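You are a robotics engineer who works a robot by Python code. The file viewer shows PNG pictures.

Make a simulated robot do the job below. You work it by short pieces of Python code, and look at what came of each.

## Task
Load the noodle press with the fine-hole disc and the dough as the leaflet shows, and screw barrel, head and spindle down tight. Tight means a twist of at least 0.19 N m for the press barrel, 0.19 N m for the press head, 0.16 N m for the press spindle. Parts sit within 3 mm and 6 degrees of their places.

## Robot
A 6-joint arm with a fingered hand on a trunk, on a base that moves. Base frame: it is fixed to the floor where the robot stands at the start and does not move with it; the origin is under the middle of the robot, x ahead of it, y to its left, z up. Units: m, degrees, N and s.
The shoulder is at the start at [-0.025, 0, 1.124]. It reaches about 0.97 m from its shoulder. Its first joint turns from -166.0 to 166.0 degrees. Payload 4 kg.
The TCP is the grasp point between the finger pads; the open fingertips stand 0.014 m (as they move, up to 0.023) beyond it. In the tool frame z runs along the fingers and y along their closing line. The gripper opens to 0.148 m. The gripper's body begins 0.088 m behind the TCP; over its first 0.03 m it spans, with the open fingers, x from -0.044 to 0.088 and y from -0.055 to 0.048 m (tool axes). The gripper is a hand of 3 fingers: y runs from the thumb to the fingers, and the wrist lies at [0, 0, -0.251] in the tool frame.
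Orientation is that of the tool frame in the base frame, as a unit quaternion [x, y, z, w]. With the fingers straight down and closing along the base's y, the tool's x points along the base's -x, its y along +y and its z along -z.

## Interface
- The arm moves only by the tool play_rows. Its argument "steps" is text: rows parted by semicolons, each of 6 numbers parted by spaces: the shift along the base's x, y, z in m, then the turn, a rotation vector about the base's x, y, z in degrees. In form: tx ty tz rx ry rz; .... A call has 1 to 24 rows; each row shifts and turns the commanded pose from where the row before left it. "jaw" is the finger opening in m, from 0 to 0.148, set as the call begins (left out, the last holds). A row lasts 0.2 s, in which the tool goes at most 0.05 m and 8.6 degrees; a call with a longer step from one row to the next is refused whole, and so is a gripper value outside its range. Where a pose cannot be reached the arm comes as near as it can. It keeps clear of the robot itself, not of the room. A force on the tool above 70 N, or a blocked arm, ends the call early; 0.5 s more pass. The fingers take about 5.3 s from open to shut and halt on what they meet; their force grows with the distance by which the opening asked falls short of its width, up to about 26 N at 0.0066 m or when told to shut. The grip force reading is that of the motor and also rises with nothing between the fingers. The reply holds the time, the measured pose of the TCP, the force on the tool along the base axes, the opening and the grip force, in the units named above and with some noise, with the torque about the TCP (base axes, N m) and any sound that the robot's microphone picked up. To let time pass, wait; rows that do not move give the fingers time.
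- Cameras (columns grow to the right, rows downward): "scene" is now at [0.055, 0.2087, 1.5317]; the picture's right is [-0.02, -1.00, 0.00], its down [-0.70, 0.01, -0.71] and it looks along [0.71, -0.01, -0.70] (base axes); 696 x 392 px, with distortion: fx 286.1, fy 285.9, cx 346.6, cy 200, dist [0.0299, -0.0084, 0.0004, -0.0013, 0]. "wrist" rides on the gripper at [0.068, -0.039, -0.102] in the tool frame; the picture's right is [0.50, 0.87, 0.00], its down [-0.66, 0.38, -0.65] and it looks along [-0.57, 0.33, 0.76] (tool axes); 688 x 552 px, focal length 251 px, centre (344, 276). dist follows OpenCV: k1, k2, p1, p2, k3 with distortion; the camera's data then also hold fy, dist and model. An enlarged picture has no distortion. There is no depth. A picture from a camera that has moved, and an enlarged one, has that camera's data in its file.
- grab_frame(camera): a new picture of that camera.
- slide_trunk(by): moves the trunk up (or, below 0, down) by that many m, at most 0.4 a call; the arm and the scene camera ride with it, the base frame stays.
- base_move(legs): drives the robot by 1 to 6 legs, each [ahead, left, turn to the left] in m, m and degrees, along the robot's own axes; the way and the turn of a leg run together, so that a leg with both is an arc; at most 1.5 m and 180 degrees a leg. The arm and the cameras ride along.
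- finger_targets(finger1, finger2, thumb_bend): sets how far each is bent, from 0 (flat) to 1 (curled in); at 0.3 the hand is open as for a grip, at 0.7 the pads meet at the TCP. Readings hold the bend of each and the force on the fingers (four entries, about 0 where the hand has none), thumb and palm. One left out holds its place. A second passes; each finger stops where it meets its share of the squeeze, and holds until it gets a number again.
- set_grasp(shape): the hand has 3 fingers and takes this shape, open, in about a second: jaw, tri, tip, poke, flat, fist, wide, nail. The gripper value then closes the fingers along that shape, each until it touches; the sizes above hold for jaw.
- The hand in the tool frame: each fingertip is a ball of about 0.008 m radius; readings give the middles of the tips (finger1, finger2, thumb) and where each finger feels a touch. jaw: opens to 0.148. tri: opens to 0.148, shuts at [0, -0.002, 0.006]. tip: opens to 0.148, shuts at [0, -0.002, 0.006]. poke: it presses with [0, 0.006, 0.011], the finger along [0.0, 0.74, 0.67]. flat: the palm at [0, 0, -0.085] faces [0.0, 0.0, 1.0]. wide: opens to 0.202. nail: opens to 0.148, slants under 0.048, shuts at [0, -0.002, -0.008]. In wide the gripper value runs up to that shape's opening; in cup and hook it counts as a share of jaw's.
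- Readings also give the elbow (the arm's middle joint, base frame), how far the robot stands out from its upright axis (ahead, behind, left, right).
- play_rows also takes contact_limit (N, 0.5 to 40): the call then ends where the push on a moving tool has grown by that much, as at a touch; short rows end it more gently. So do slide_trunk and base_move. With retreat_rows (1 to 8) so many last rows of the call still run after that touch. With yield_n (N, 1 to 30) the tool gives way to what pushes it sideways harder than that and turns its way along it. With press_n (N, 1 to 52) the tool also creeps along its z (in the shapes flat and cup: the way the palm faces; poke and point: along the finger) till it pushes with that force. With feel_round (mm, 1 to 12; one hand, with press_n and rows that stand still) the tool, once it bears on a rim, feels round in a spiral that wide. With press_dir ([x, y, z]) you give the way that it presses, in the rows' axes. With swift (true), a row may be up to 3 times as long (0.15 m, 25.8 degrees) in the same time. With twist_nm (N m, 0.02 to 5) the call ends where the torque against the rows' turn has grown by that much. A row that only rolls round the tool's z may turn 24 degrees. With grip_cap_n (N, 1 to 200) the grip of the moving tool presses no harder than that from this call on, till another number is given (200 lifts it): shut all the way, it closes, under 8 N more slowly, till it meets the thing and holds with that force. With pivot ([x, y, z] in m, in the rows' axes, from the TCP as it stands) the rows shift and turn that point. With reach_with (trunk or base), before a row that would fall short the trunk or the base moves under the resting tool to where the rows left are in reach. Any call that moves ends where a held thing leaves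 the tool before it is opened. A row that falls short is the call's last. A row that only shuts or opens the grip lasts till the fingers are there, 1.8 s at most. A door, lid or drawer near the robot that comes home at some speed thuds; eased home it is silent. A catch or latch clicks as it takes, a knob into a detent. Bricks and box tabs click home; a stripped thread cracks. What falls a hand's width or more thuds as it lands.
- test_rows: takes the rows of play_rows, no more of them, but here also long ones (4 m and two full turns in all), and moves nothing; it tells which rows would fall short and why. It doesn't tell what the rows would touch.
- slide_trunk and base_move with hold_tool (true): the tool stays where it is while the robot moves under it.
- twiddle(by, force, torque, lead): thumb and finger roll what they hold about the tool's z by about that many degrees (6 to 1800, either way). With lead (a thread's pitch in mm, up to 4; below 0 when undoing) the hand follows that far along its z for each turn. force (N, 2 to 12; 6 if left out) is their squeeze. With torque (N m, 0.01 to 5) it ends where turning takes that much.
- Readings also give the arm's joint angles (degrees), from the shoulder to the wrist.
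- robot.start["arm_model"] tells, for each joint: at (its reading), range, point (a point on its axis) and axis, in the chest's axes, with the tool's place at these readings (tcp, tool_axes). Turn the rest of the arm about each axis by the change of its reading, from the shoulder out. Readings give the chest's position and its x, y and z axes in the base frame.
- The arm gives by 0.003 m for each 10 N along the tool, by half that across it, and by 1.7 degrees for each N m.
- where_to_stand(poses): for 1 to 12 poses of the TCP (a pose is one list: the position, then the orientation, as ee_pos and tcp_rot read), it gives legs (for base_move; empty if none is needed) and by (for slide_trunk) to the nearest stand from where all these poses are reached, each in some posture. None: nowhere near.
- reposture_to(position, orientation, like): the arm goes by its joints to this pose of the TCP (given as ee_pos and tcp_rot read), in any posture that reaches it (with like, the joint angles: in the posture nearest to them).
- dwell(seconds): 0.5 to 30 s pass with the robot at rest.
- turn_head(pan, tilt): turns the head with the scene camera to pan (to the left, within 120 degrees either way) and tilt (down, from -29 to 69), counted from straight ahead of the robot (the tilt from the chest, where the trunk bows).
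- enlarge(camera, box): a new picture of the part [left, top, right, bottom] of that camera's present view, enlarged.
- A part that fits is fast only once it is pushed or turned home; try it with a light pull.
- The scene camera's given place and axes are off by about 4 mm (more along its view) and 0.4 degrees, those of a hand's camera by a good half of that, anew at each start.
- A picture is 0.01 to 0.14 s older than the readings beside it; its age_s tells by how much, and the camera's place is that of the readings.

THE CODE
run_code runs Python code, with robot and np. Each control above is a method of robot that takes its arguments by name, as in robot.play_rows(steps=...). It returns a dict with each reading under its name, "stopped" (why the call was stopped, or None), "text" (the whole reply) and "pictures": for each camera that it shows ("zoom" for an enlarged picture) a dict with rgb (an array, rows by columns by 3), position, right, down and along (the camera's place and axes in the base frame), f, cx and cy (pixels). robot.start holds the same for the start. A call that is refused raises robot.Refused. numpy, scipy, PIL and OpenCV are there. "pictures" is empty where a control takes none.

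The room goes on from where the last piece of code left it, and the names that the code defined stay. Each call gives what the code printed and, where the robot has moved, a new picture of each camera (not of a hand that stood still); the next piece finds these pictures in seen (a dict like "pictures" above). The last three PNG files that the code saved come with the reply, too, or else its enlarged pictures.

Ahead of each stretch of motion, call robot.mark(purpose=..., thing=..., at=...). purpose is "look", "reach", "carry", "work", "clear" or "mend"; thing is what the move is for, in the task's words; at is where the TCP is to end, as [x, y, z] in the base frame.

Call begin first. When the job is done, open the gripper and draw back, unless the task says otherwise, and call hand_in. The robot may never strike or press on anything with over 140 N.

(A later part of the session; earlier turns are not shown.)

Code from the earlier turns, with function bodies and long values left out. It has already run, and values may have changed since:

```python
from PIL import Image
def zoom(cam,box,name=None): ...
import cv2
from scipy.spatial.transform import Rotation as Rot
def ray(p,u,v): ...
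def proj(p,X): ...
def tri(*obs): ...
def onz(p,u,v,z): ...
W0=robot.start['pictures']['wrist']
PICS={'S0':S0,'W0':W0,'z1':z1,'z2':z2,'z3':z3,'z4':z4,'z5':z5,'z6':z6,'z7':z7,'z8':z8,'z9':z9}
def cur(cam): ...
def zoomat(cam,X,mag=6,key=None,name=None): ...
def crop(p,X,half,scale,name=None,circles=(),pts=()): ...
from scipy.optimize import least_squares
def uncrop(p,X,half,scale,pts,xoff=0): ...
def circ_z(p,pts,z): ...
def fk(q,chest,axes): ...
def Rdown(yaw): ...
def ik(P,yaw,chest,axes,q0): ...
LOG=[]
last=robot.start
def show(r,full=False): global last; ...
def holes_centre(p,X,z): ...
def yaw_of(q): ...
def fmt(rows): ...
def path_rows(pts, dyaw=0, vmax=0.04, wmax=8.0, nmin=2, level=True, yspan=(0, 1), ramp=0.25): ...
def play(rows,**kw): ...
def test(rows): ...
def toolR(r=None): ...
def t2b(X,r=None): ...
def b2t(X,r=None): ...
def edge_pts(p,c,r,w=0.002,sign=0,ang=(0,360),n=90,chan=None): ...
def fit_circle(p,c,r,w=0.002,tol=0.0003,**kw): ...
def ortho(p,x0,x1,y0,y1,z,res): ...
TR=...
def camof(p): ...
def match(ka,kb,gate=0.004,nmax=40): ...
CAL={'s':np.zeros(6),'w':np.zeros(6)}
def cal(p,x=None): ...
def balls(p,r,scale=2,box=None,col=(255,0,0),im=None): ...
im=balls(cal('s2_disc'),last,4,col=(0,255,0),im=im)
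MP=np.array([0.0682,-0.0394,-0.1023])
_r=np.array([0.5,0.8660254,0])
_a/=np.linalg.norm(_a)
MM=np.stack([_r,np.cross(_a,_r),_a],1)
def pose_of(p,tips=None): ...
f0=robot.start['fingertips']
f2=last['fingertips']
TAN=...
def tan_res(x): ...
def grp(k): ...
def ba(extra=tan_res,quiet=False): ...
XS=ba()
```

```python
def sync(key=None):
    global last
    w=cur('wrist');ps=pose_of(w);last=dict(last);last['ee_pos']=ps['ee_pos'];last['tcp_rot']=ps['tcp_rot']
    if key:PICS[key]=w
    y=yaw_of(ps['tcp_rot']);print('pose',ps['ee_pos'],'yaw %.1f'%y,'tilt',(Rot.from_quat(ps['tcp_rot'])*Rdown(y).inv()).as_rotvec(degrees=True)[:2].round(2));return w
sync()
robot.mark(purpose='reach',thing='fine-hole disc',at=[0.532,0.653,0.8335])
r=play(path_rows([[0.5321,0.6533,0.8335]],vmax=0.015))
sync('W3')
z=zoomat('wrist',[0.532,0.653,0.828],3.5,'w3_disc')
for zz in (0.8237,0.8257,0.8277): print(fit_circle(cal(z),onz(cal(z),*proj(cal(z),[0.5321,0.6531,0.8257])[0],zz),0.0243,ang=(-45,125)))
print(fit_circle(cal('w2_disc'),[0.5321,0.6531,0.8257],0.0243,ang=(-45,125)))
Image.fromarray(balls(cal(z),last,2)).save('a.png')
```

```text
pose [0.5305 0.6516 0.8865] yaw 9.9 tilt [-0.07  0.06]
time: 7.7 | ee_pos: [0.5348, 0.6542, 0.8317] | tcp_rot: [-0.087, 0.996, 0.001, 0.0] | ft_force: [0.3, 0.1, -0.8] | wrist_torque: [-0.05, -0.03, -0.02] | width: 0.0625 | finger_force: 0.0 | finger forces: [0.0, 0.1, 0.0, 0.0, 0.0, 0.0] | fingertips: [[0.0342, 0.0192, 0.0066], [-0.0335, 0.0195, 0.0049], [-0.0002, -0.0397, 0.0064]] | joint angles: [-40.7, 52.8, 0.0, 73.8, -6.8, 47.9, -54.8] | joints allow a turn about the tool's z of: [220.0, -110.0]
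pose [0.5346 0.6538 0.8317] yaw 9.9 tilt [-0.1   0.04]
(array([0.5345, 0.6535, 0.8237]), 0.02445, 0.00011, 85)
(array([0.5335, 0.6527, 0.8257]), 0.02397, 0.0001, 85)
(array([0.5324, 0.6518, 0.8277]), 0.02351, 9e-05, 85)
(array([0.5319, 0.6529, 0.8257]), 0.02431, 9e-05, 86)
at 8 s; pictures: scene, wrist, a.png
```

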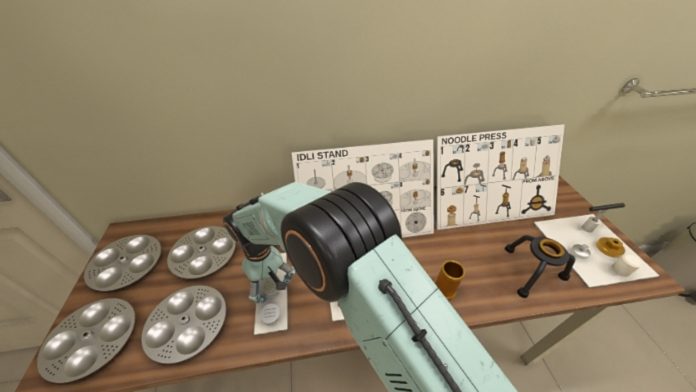

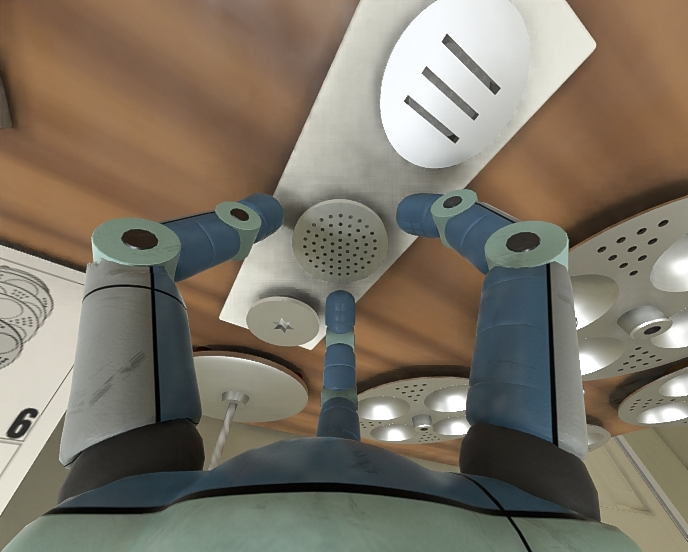

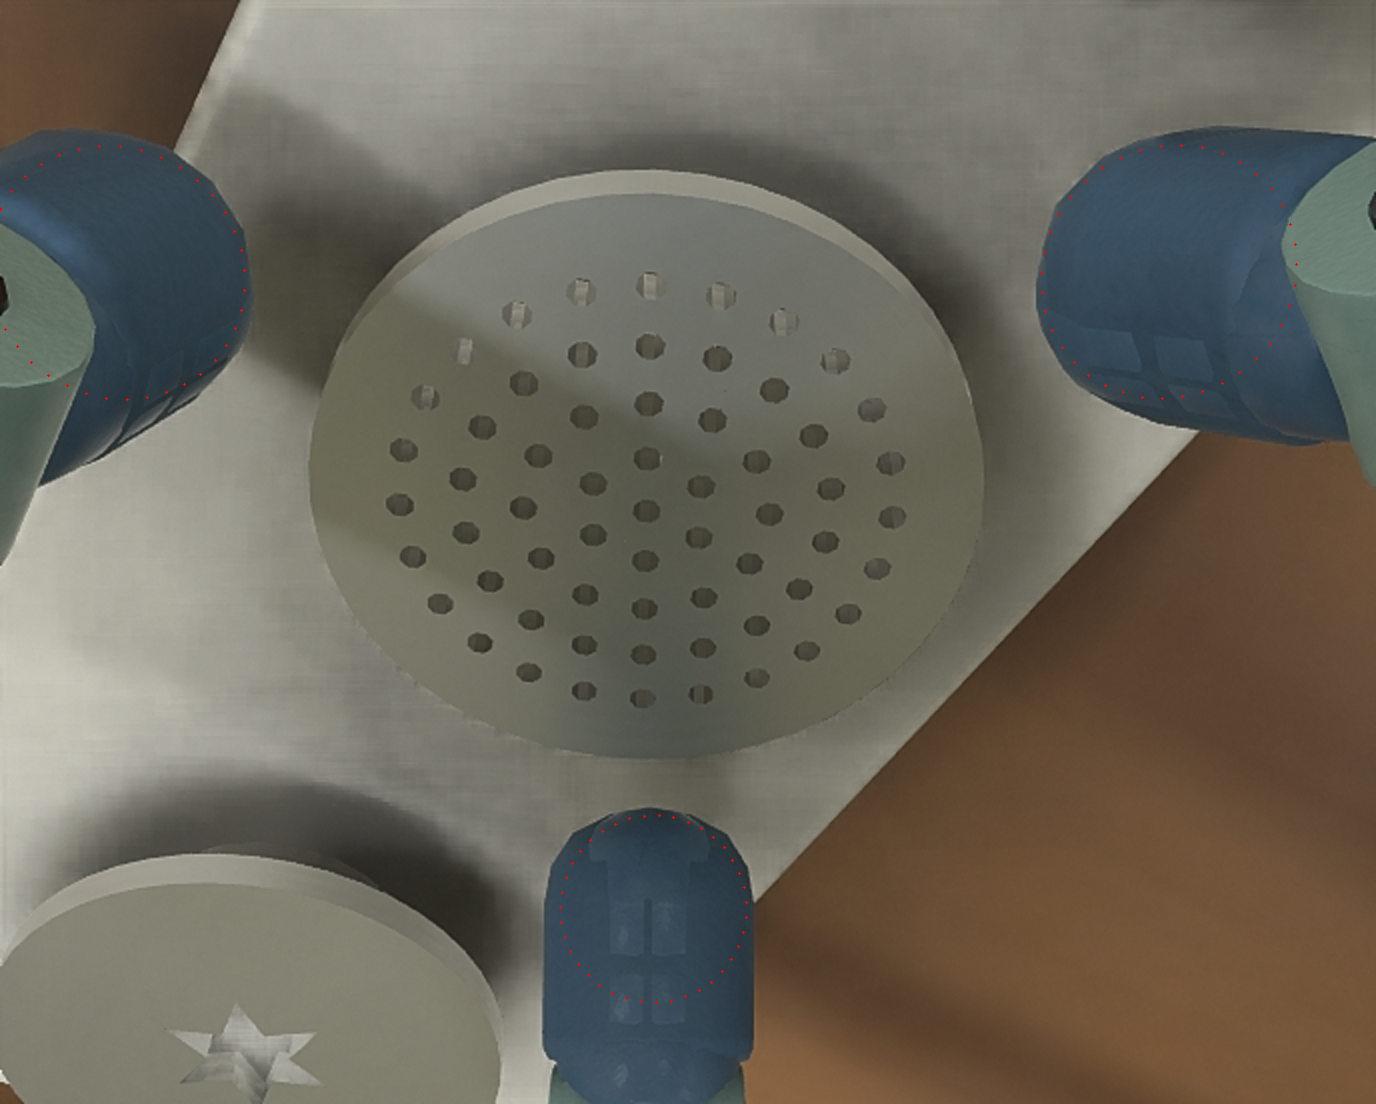

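```python
r=play([[0,0,0,0,0,0]],jaw=0,grip_cap_n=6)
sync('W4')
z=zoomat('wrist',t2b([0,0,0.006]),3.5,'w4_disc')
def find_by_radius(p,c,r,**kw):
    c1,r1,sd,n=fit_circle(p,c,r,**kw);o=np.array(p['position']);return o+(c1-o)*r/r1,sd,n
c,sd,n=find_by_radius(cal(z),t2b([0,0,0.0074]),0.0243,ang=(-45,125));print(c,b2t(c),sd,n)
Image.fromarray(balls(cal(z),last,2)).save('a.png')
```

```text
time: 9.3 | ee_pos: [0.534, 0.6542, 0.8329] | tcp_rot: [-0.087, 0.996, 0.001, 0.0] | ft_force: [-0.4, -0.8, 3.4] | mean force: [-0.15, -0.02, 0.67] | wrist_torque: [-0.02, 0.0, 0.02] | width: 0.0439 | finger_force: 5.4 | finger forces: [3.4, 3.3, 0.0, 0.0, 3.1, 0.0] | fingertips: [[0.0245, 0.0146, 0.0045], [-0.0247, 0.0144, 0.0052], [0.0002, -0.0296, 0.0061]] | touch: [[0.0209, 0.0125, 0.009], [-0.0212, 0.0111, 0.0095], [-0.0005, -0.0239, 0.0102]] | joint angles: [-40.7, 52.6, 0.0, 73.9, -6.8, 47.9, -54.8] | joints allow a turn about the tool's z of: [220.0, -110.0]
pose [0.5339 0.6536 0.8341] yaw 9.9 tilt [-0.02  0.03]
[0.5333 0.6533 0.8257] [ 0.0006 -0.0003  0.0083] 0.0001 79
at 9 s; pictures: scene, wrist, a.png
```

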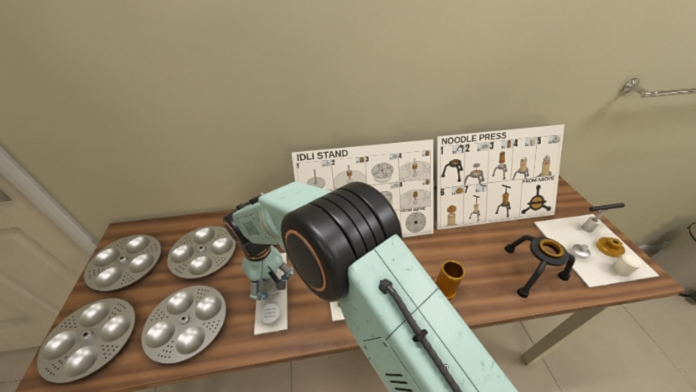

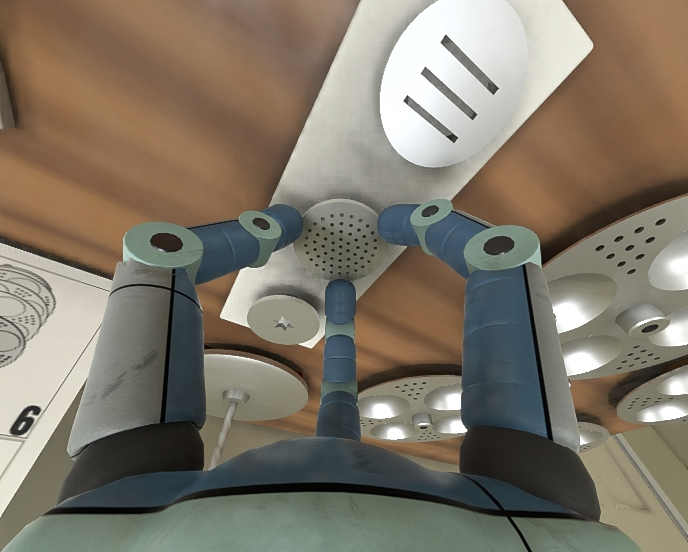

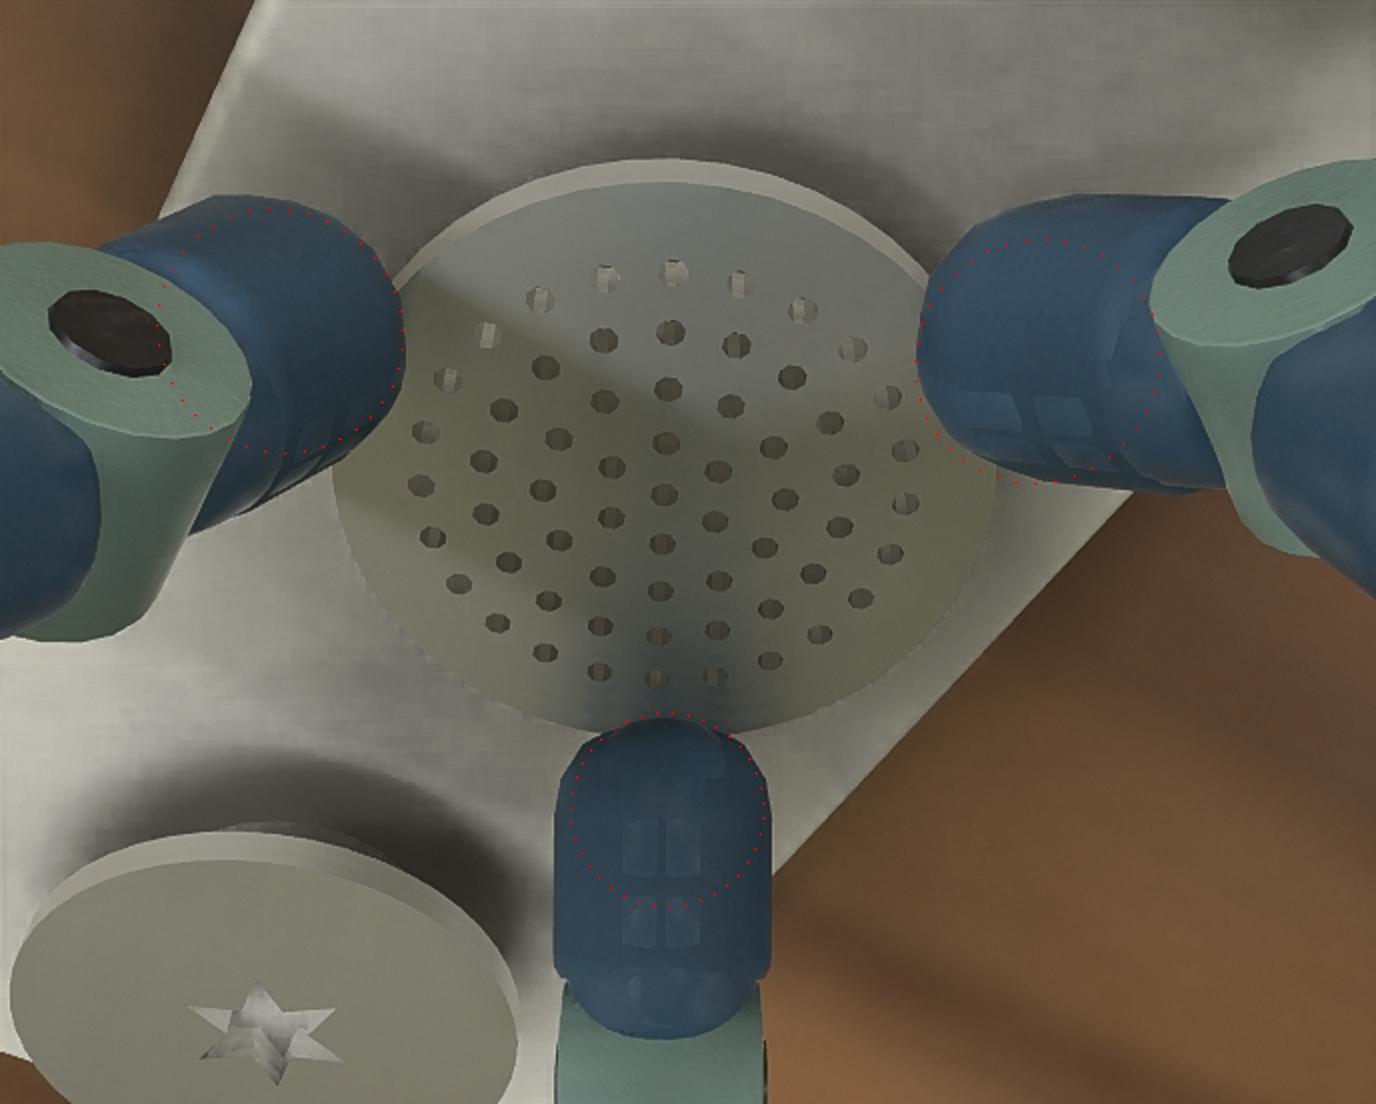

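```python
def held_disc(key):
    global last
    sync();z=zoom('wrist',[242,165,438,322]);PICS[key]=z
    c,sd,n=find_by_radius(cal(z),t2b([0.0006,-0.0003,0.0085]),0.0243,ang=(yaw_of(last['tcp_rot'])-55,yaw_of(last['tcp_rot'])+115));print('disc',c,'in tool',b2t(c),sd,n);return z
z0=held_disc('w4b')
robot.mark(purpose='carry',thing='fine-hole disc',at=[0.603,-0.097,0.91])
r=play([[0,0,0.002,0,0,0],[0,0,0.003,0,0,0]])
z=held_disc('w5')
Image.fromarray(np.hstack([z0['rgb'],z['rgb']])).save('a.png')
```

```text
pose [0.5339 0.6536 0.8341] yaw 9.9 tilt [-0.02  0.03]
disc [0.5333 0.6532 0.8257] in tool [ 0.0006 -0.0003  0.0083] 0.00013 79
time: 10.0 | ee_pos: [0.5346, 0.6544, 0.8372] | tcp_rot: [-0.087, 0.996, 0.001, 0.0] | ft_force: [-0.3, -0.2, -0.8] | wrist_torque: [0.01, 0.02, 0.02] | width: 0.0397 | finger_force: 5.9 | finger forces: [2.5, 2.7, 0.0, 0.0, 2.3, 0.0] | fingertips: [[0.0213, 0.0118, 0.0057], [-0.0219, 0.0126, 0.0051], [0.0003, -0.0248, 0.005]] | touch: [[0.0189, 0.0121, 0.0144], [-0.0235, 0.0074, 0.0139], [0.001, -0.0273, 0.0136]] | joint angles: [-40.8, 52.2, 0.0, 74.0, -6.7, 48.3, -54.8] | joints allow a turn about the tool's z of: [220.0, -110.0]
pose [0.5338 0.6526 0.8375] yaw 9.9 tilt [-0.16  0.09]
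disc [0.5167 0.6407 0.8493] in tool [ 0.0189 -0.0088 -0.0118] 0.00017 47
at 10 s; pictures: scene, wrist, a.png
```

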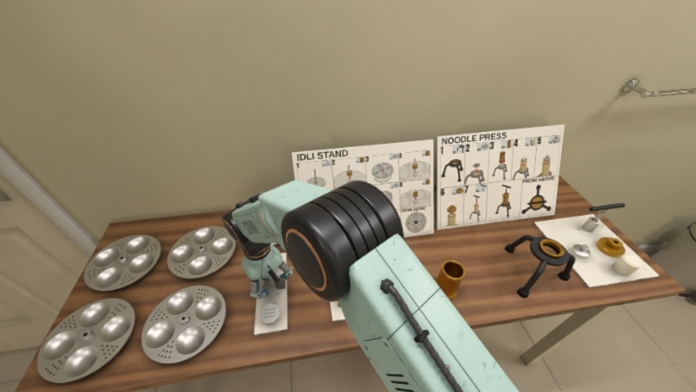

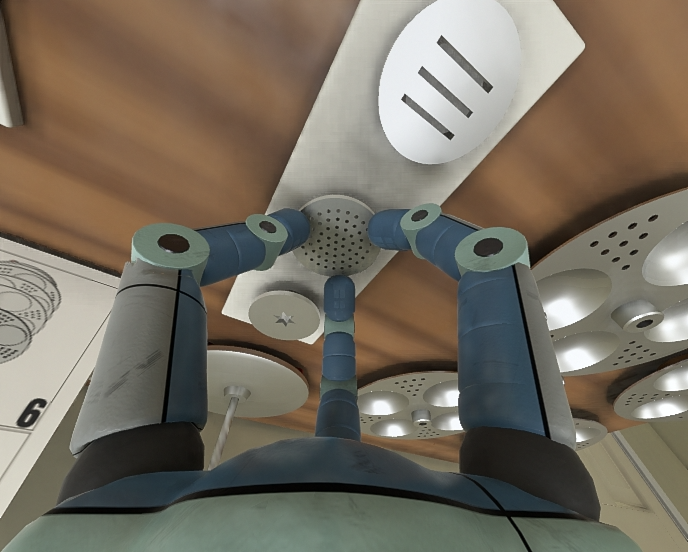

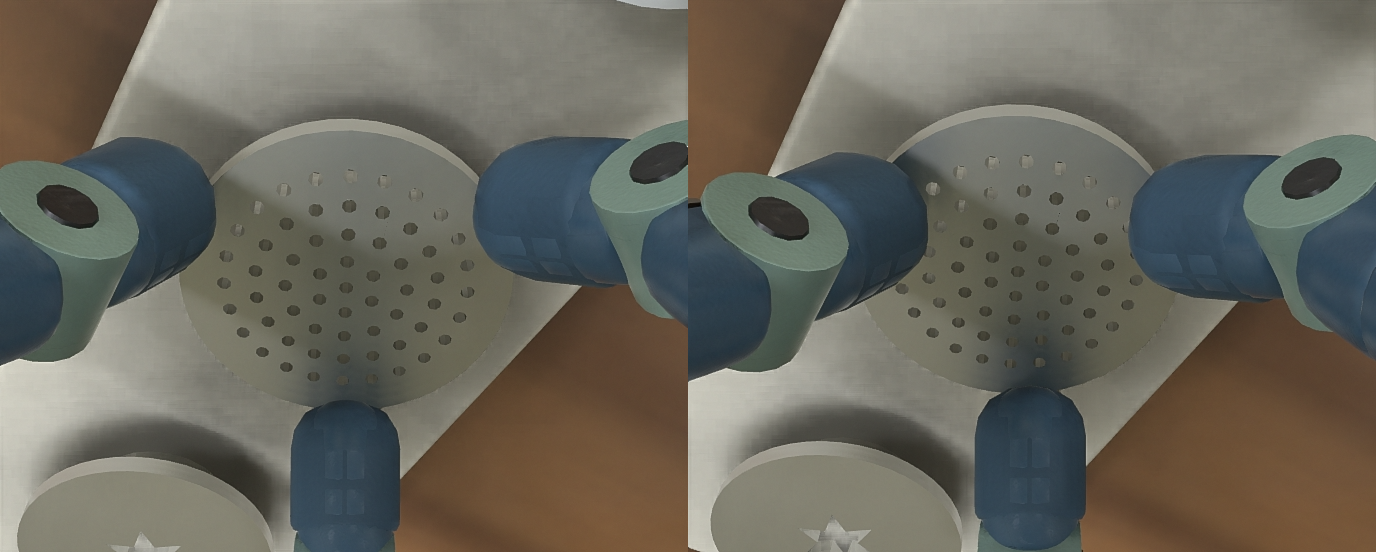

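```python
def hole_px(p,zt,ct=(0.0,0.0)):
    ps=pose_of(p);pc=cal(p);res=0.0001;n=500
    g=(np.arange(n)-n/2)*res;XX,YY=np.meshgrid(g+ct[0],g+ct[1]);T=np.stack([XX.ravel(),YY.ravel(),np.full(n*n,zt)],1)
    q=proj(pc,t2b(T,ps)).astype(np.float32);im=cv2.remap(np.ascontiguousarray(p['rgb']),q[:,0].reshape(n,n),q[:,1].reshape(n,n),cv2.INTER_CUBIC)
    return im
def disc_tool(k,cen,L,Rr):
    p=PICS[k];ps=pose_of(p);pc=cal(p)
    def f(u,v,zt):
        o,d=ray(pc,u,v);o=b2t(o,ps);d=d@toolR(ps);return o+d*(zt-o[2])/d[2]
    for zt in (0.0083,0.011,0.012,0.013): print(k,zt,f(*cen,zt),np.linalg.norm(f(*L,zt)-f(*Rr,zt)))
disc_tool('w4b',(346,287),(351,176),(343,380))
disc_tool('w5',(1034-688,271),(1027-688,161),(1039-688,363))
Image.fromarray(np.hstack([hole_px(PICS['w4b'],0.0083),hole_px(PICS['w5'],0.0125)])).save('a.png')
i1=zoom('wrist',[255,190,335,254])['rgb'];i2=zoom('wrist',[345,190,425,254])['rgb']
Image.fromarray(np.hstack([i1,i2])).save('b.png')
z=zoomat('scene',[0.533,0.653,0.84],6);crop(z,[0.533,0.653,0.84],130,3,'c.png');
```

```text
w4b 0.0083 [ 0.0006 -0.0003  0.0083] 0.03546443157315746
w4b 0.011 [-0.001   0.0006  0.011 ] 0.03635696664118263
w4b 0.012 [-0.0016  0.0009  0.012 ] 0.036687535184895675
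w4b 0.013 [-0.0022  0.0012  0.013 ] 0.0370181037286087
w5 0.0083 [ 0.003  -0.0017  0.0083] 0.03412976033313774
w5 0.011 [ 0.0014 -0.0008  0.011 ] 0.03498870503585639
w5 0.012 [ 0.0009 -0.0005  0.012 ] 0.035306832703529946
w5 0.013 [ 0.0003 -0.0002  0.013 ] 0.03562496037120352
at 10 s; pictures: a.png, b.png, c.png
```

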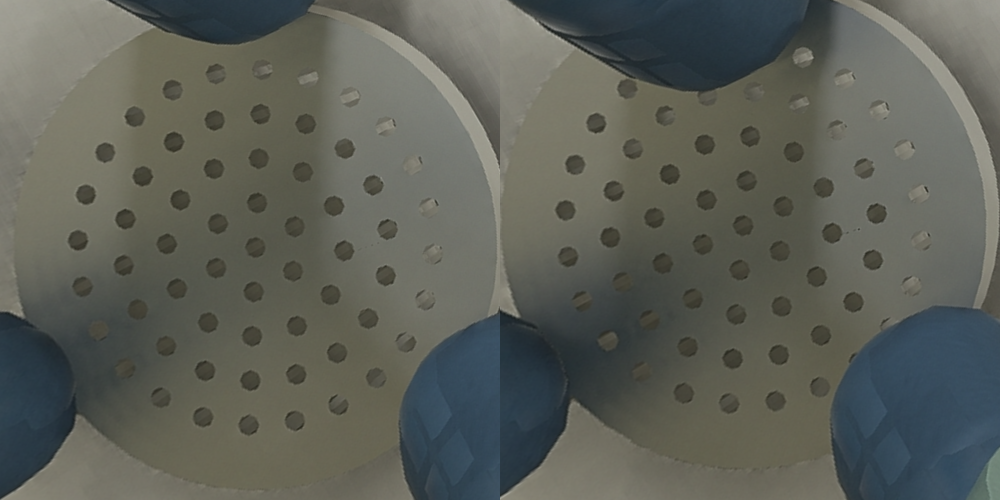

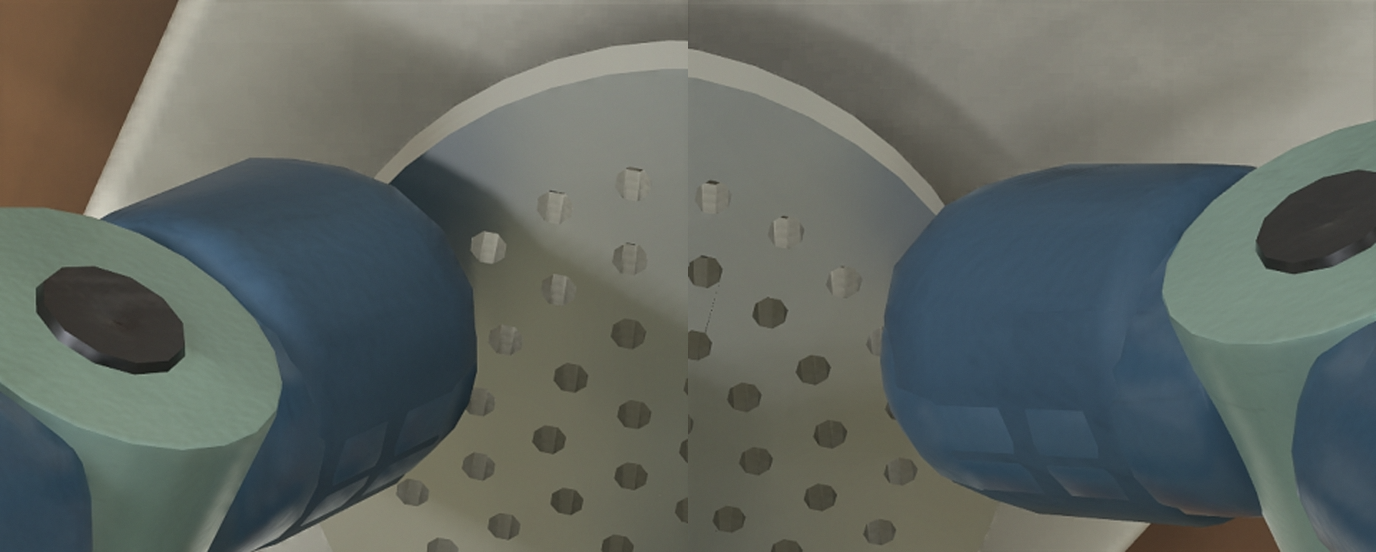

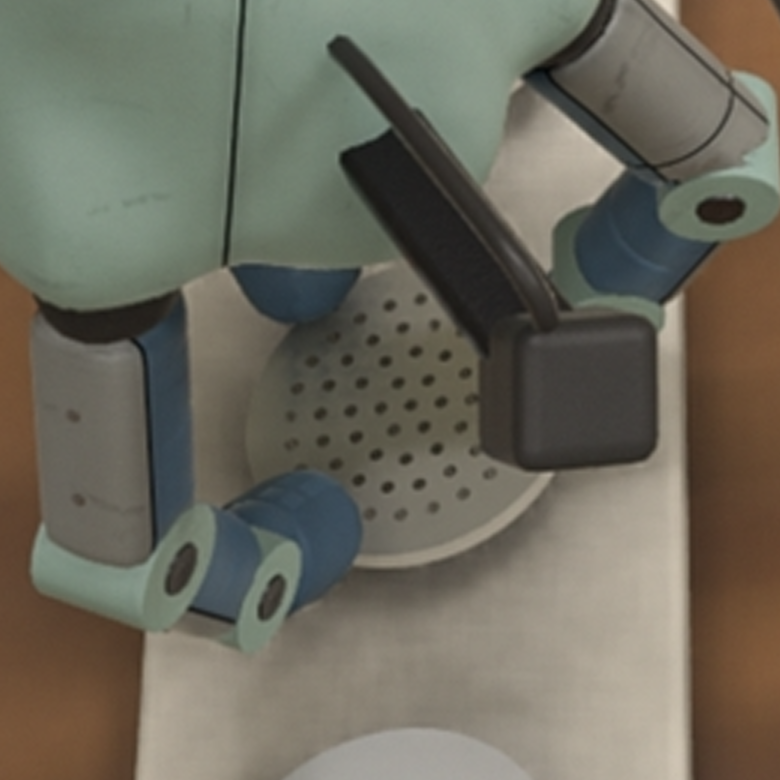

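```python
robot.mark(purpose='mend',thing='fine-hole disc',at=[0.535,0.653,0.828])
r=play([[0,0,0,0,0,0],[0.0005,-0.0007,-0.005,0,0,0],[0.0005,-0.0006,-0.004,0,0,0]],jaw=0.057)
sync();z=zoom('wrist',[242,165,438,322]);PICS['w6']=z
c,sd,n=find_by_radius(cal(z),t2b([0,-0.001,0.0035]),0.0243,w=0.003,ang=(-45,125));print(c,b2t(c),sd,n)
crop(cal(z),c,260,2,'a.png',circles=[(c,0.0243)],pts=[c]);
```

```text
time: 11.6 | ee_pos: [0.5349, 0.6544, 0.8284] | tcp_rot: [-0.087, 0.996, 0.001, -0.001] | ft_force: [0.0, 0.1, 0.4] | wrist_torque: [-0.02, -0.02, 0.0] | width: 0.0575 | finger_force: 0.1 | finger forces: [0.0, 0.0, 0.0, 0.0, 0.0, 0.1] | fingertips: [[0.0312, 0.0178, 0.0062], [-0.0307, 0.0184, 0.0057], [0.0002, -0.0367, 0.0063]] | joint angles: [-40.6, 53.1, 0.0, 73.6, -6.8, 47.7, -54.9] | joints allow a turn about the tool's z of: [220.0, -110.0]
pose [0.5336 0.6533 0.8296] yaw 9.9 tilt [-0.12 -0.08]
[0.5339 0.6513 0.8252] [ 0.     -0.002   0.0044] 0.00012 77
at 12 s; pictures: scene, wrist, a.png
```

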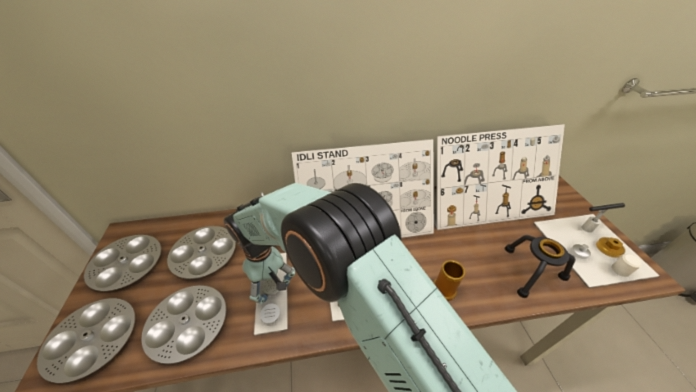

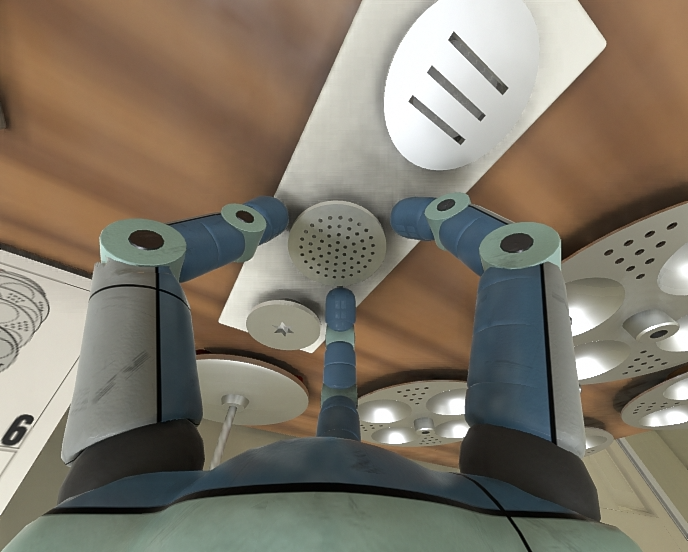

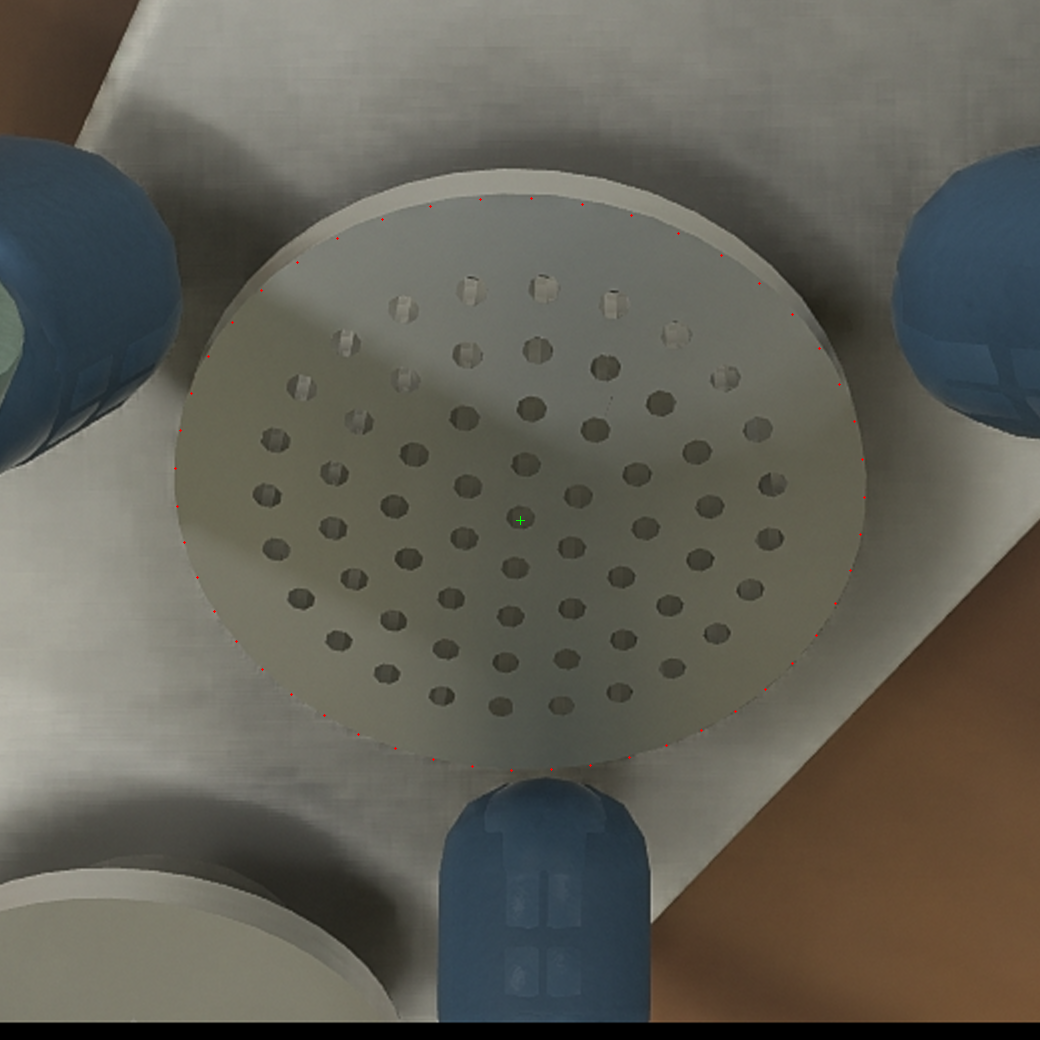

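```python
r=play([[0.0005,-0.0015,-0.0007,0,0,0],[0,0,0,0,0,0]],jaw=0,grip_cap_n=6)
sync();z=zoom('wrist',[242,165,438,322]);PICS['w7']=z
c,sd,n=find_by_radius(cal(z),t2b([0,-0.001,0.004]),0.0243,w=0.002,ang=(-45,125));print(c,b2t(c),sd,n)
crop(cal(z),c,260,2,'a.png',circles=[(c,0.0243)],pts=[c]);
```

```text
time: 12.5 | ee_pos: [0.5346, 0.652, 0.8272] | tcp_rot: [-0.087, 0.996, 0.001, 0.0] | ft_force: [0.2, 0.1, 1.0] | wrist_torque: [-0.01, -0.03, 0.02] | width: 0.0456 | finger_force: 5.8 | finger forces: [1.6, 1.5, 0.0, 0.0, 0.7, 0.1] | fingertips: [[0.0273, 0.0165, 0.0059], [-0.0268, 0.0152, 0.0057], [0.0, -0.032, 0.0053]] | touch: [[0.0205, 0.0113, 0.0068], [-0.0213, 0.0124, 0.006], [-0.0001, -0.0238, 0.0055]] | joint angles: [-40.5, 53.0, 0.0, 74.0, -6.8, 47.4, -55.0] | joints allow a turn about the tool's z of: [220.0, -110.0]
pose [0.5339 0.6517 0.8285] yaw 10.0 tilt [-0.05  0.04]
[0.5336 0.6513 0.8254] [ 0.0004 -0.0004  0.0031] 0.00012 79
at 12 s; pictures: scene, wrist, a.png
```

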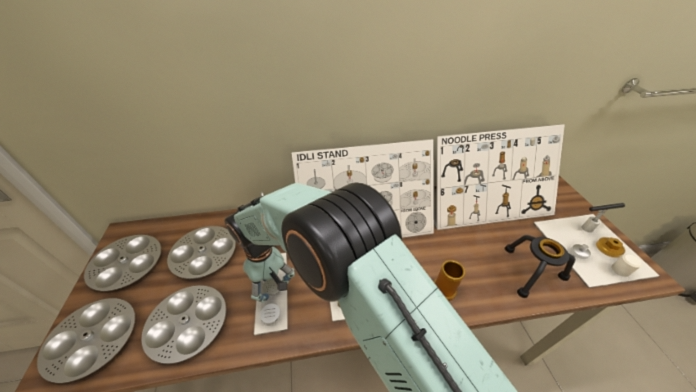

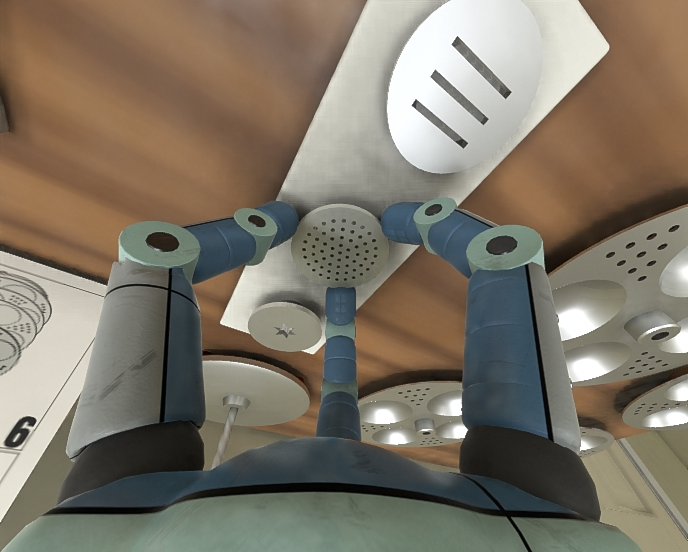

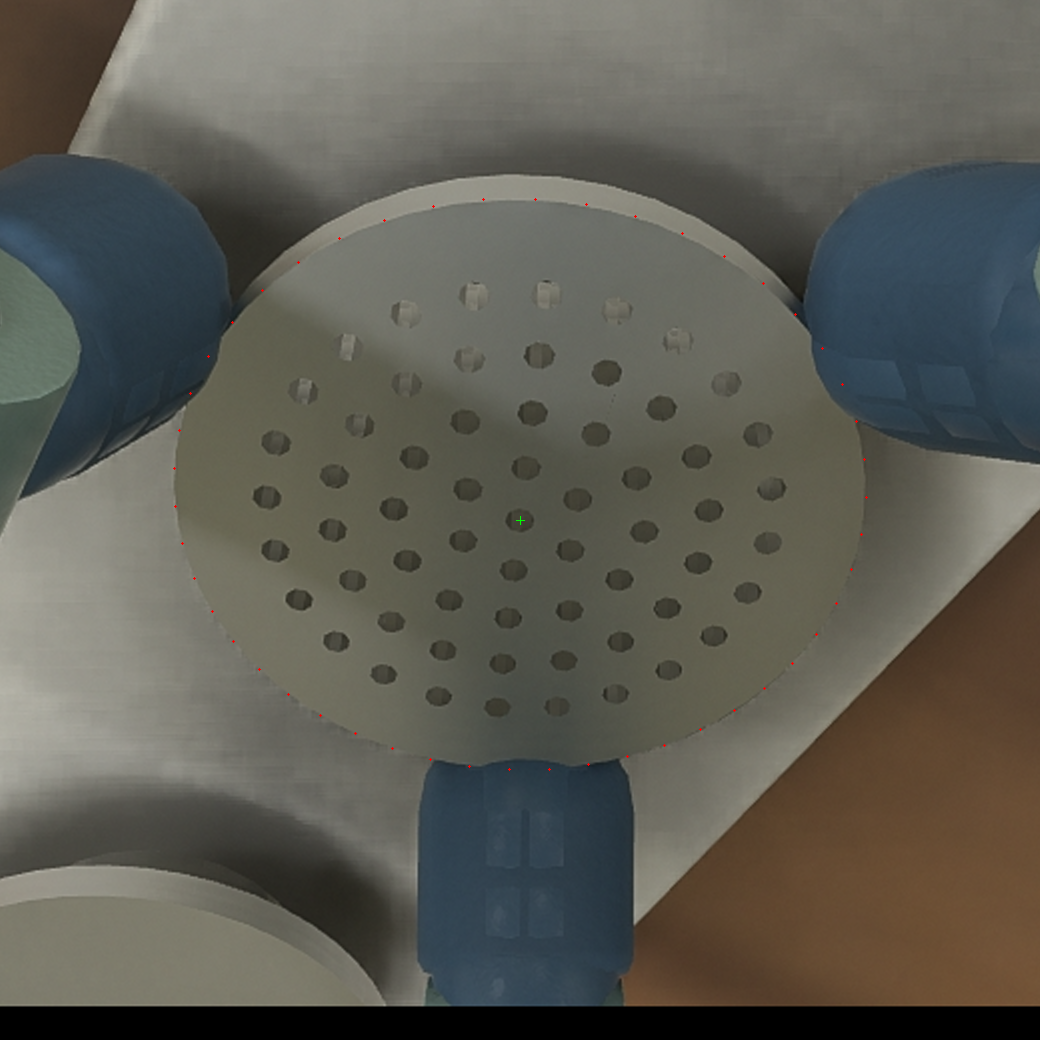

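```python
def sync(key=None):
    w=cur('wrist');ps=pose_of(w)
    if key:PICS[key]=w
    return ps
def in_tool(p,X): return b2t(X,pose_of(p))
last=LOG[-1]
robot.mark(purpose='carry',thing='fine-hole disc',at=[0.603,-0.097,0.91])
r=play([[0,0,0.003,0,0,0],[0,0,0.007,0,0,0],[0,0,0.005,0,0,0]],grip_cap_n=7)
z=zoom('wrist',[242,165,438,322]);PICS['w8']=z
c,sd,n=find_by_radius(cal(z),t2b([0.0004,-0.0004,0.0031],pose_of(z)),0.0243,w=0.002,ang=(-45,125));ct=in_tool(z,c);print(ct,sd,n)
if abs(ct[2]-0.0031)<0.0015 and all(abs(t[2]-0.006)<0.0025 for t in r['touch']):
    r=play(path_rows([[0.533,0.645,0.97],[0.522,0.29,0.975]],vmax=0.04))
    z=zoom('wrist',[242,165,438,322],'a.png');PICS['w9']=z
    c,sd,n=find_by_radius(cal(z),t2b(ct,pose_of(z)),0.0243,w=0.002,ang=(-45,125));print(in_tool(z,c),sd,n)
```

```text
time: 13.6 | ee_pos: [0.535, 0.6515, 0.8433] | tcp_rot: [-0.087, 0.996, 0.001, 0.0] | ft_force: [-1.3, 0.1, -1.2] | wrist_torque: [0.0, -0.04, -0.03] | width: 0.0451 | finger_force: 6.6 | finger forces: [5.3, 5.5, 0.0, 0.0, 5.4, 0.1] | fingertips: [[0.0261, 0.0146, 0.0045], [-0.0252, 0.015, 0.0051], [0.0, -0.0302, 0.0063]] | touch: [[0.0208, 0.0112, 0.0047], [-0.0214, 0.0126, 0.0048], [-0.0004, -0.0236, 0.0063]] | joint angles: [-40.6, 51.4, 0.0, 74.3, -6.6, 48.6, -55.1] | joints allow a turn about the tool's z of: [220.0, -110.0]
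[ 0.0003 -0.0002  0.0029] 8e-05 77
time: 16.7 | ee_pos: [0.5228, 0.2909, 0.9733] | tcp_rot: [-0.087, 0.996, 0.001, 0.0] | ft_force: [-0.5, -0.1, 0.4] | wrist_torque: [0.01, -0.03, -0.02] | width: 0.0451 | finger_force: 6.6 | finger forces: [5.5, 5.1, 0.0, 0.1, 5.8, 0.0] | fingertips: [[0.0261, 0.0146, 0.0045], [-0.0252, 0.015, 0.0051], [0.0, -0.0302, 0.0063]] | touch: [[0.0202, 0.0123, 0.004], [-0.0214, 0.0119, 0.0043], [-0.0004, -0.0237, 0.0065]] | joint angles: [-5.4, 17.3, 0.0, 111.4, -1.0, 43.7, -93.8] | joints allow a turn about the tool's z of: [260.0, -80.0]
[ 0.0003 -0.0002  0.003 ] 7e-05 82
at 17 s; pictures: scene, wrist, a.png
```

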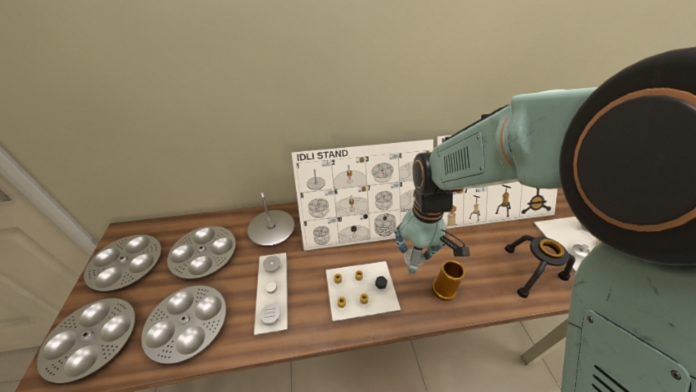

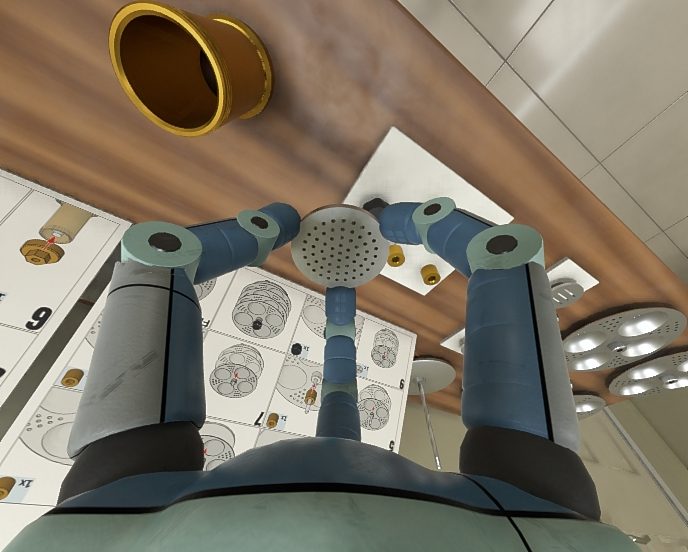

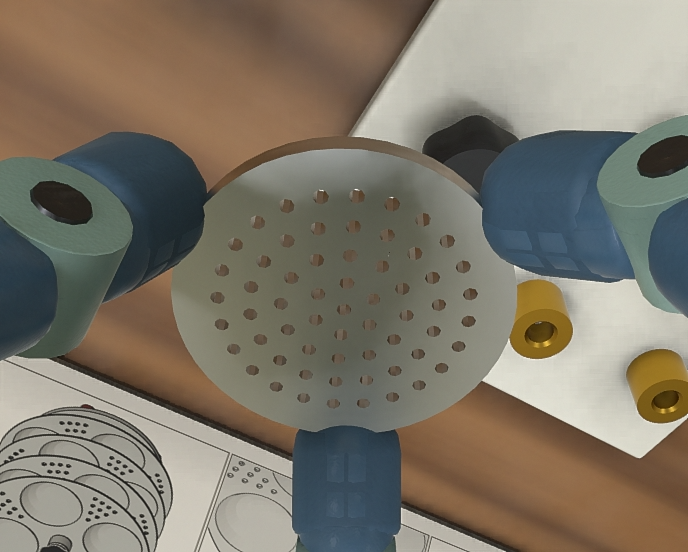

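```python
PICS['W9']=cur('wrist');PICS['w9_barrel']=zoom('wrist',[90,0,290,160])
r=show(robot.base_move(legs=[[0.080,-0.389,0]]));print(r['robot x, y, heading'],r['stands out'],r['chest position'])
PICS['W10']=cur('wrist');PICS['S10']=cur('scene')
zoomat('wrist',[0.605,-0.098,0.89],3.5,'w10_ring','a.png')
zoomat('scene',[0.605,-0.098,0.89],5,'s10_ring','b.png')
zoomat('scene',[0.536,0.181,0.85],6,'s10_barrel');zoomat('scene',[0.67,-0.33,0.84],4,'s10_parts','c.png');
```

```text
time: 20.7 | ee_pos: [0.5986, -0.1031, 0.9739] | tcp_rot: [-0.082, 0.997, 0.001, 0.0] | ft_force: [-0.3, 0.0, -0.1] | wrist_torque: [-0.02, -0.01, 0.0] | width: 0.0451 | finger_force: 6.8 | finger forces: [5.3, 5.4, 0.1, 0.0, 6.0, 0.0] | fingertips: [[0.0262, 0.0151, 0.006], [-0.0252, 0.015, 0.0051], [0.0, -0.0302, 0.0063]] | touch: [[0.0208, 0.0121, 0.0062], [-0.0202, 0.0121, 0.0051], [0.0, -0.0241, 0.0065]] | joint angles: [-5.5, 17.3, 0.0, 111.3, -1.1, 43.7, -93.6]
[0.1679, -0.1418, -0.4] [0.491, 0.279, 0.337, 0.26] [0.1118, -0.1404, 1.1282]
at 21 s; pictures: scene, wrist, a.png, b.png, c.png
```

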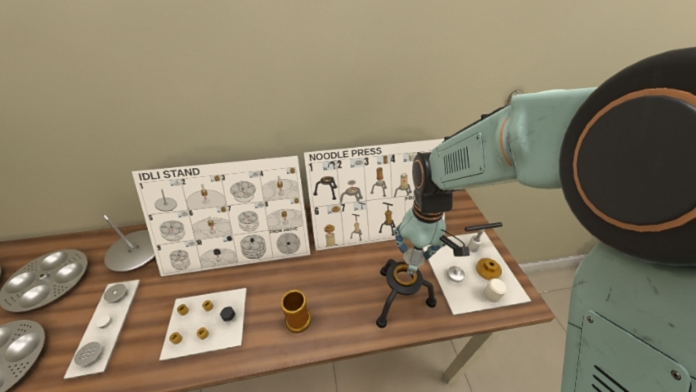

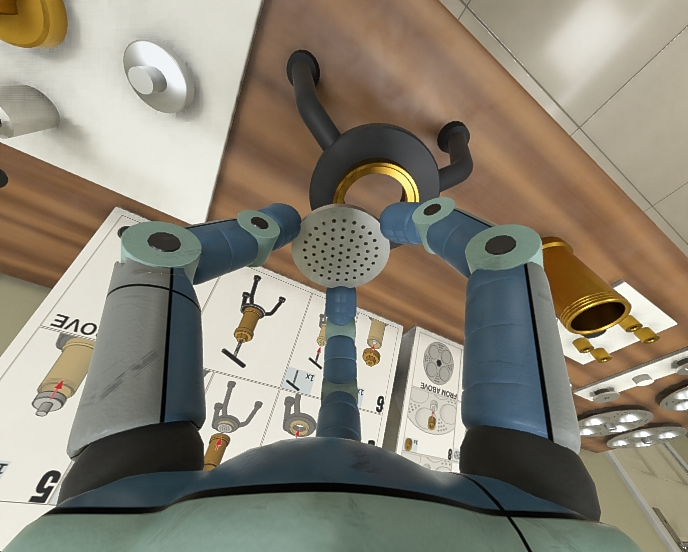

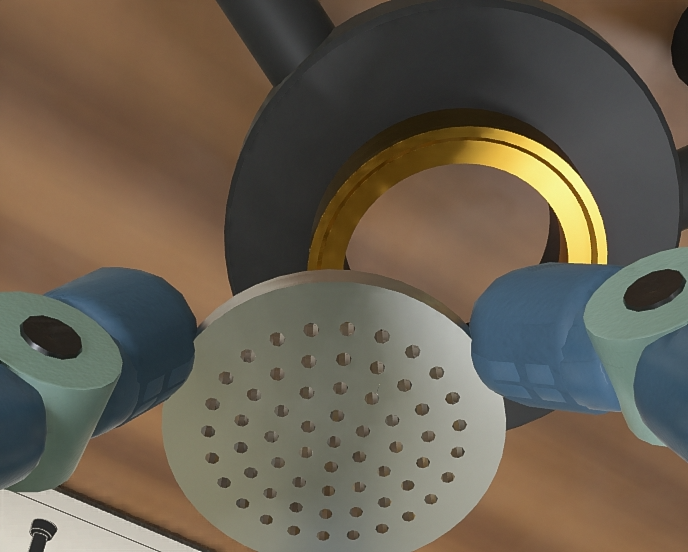

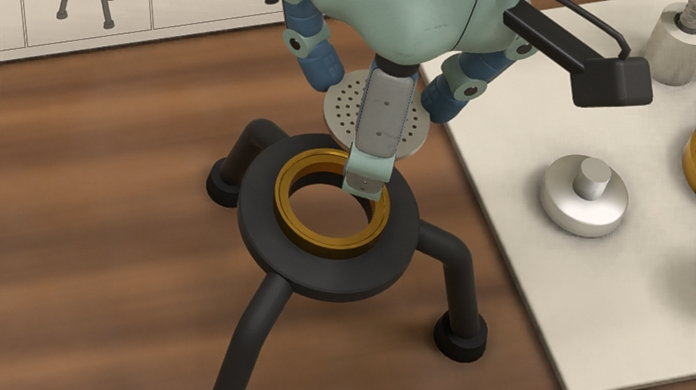

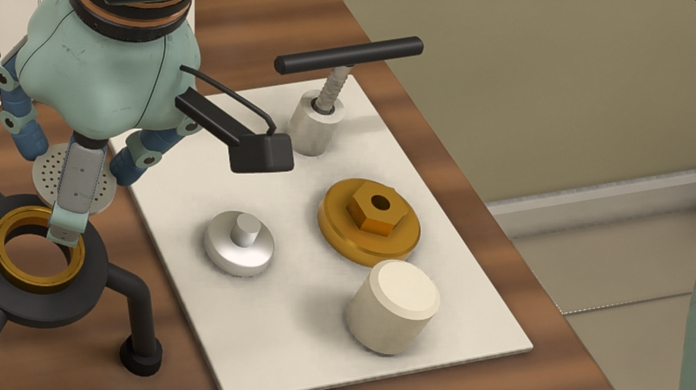

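```python
PICS['w10_pist']=zoom('wrist',[100,20,240,132]);PICS['w10_ringz']=zoom('wrist',[320,140,435,232]);zoomat('scene',[0.59,-0.088,0.90],6,'s10_ringz')
pin={'w10_ring':[(346,258),(380,196),(470,164),(530,183),(568,250)],
 'w0_ring':uncrop(PICS['w0_ring'],[0.603,-0.099,0.893],320,1,[(852,275),(920,222),(1065,345),(995,401)],640),
 's10_ring':[(289,195),(325,162),(335,238),(374,208),(303,226)],
 's1_parts':[(98,204),(122,189),(171,232),(150,243.5)]}
ob=[]
for k,v in pin.items():
    for zz in (0.9,0.915): c,r,sd=circ_z(cal(k),v,zz);print(k,c,r,sd)
    ob.append((cal(k),*proj(cal(k),c)[0]))
Xr,res=tri(*ob);print(Xr,res)
ims=[]
for k,ang in [('w10_ringz',(140,300)),('s10_ringz',(0,270)),('s1_ring',(0,360)),('w0_ring',(0,360))]:
    c,r,sd,n=fit_circle(cal(k),Xr,0.0212,w=0.002,ang=ang);print(k,c,r,sd,n)
    sc=abs(proj(cal(k),c+0.036*np.array(PICS[k]['right']))[0][0]-proj(cal(k),c)[0][0])
    ims.append(cv2.resize(crop(cal(k),c,sc,300/sc,circles=[(c,r)]),(600,600)))
Image.fromarray(np.vstack([np.hstack(ims[:2]),np.hstack(ims[2:])])).save('a.png')
```

```text
w10_ring [ 0.5883 -0.0791  0.9   ] 0.02337 0.00011
w10_ring [ 0.5842 -0.0851  0.915 ] 0.02134 0.0001
w0_ring [ 0.5979 -0.0919  0.9   ] 0.02194 5e-05
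w0_ring [ 0.5857 -0.0872  0.915 ] 0.02111 5e-05
s10_ring [ 0.5934 -0.0906  0.9   ] 0.0213 0.0003
s10_ring [ 0.5845 -0.087   0.915 ] 0.0208 0.00029
s1_parts [ 0.5961 -0.101   0.9   ] 0.02169 0.00022
s1_parts [ 0.5853 -0.0879  0.915 ] 0.02117 0.00022
[ 0.5835 -0.0862  0.9174] [0.0002, 0.0003, 0.0004, 0.0003]
w10_ringz [ 0.5837 -0.0861  0.9174] 0.02113 3e-05 90
s10_ringz [ 0.5835 -0.0866  0.9174] 0.0209 9e-05 90
s1_ring [ 0.5832 -0.0858  0.9174] 0.02089 0.00012 87
w0_ring [ 0.5839 -0.0866  0.9174] 0.02096 4e-05 90
at 21 s; pictures: a.png
```

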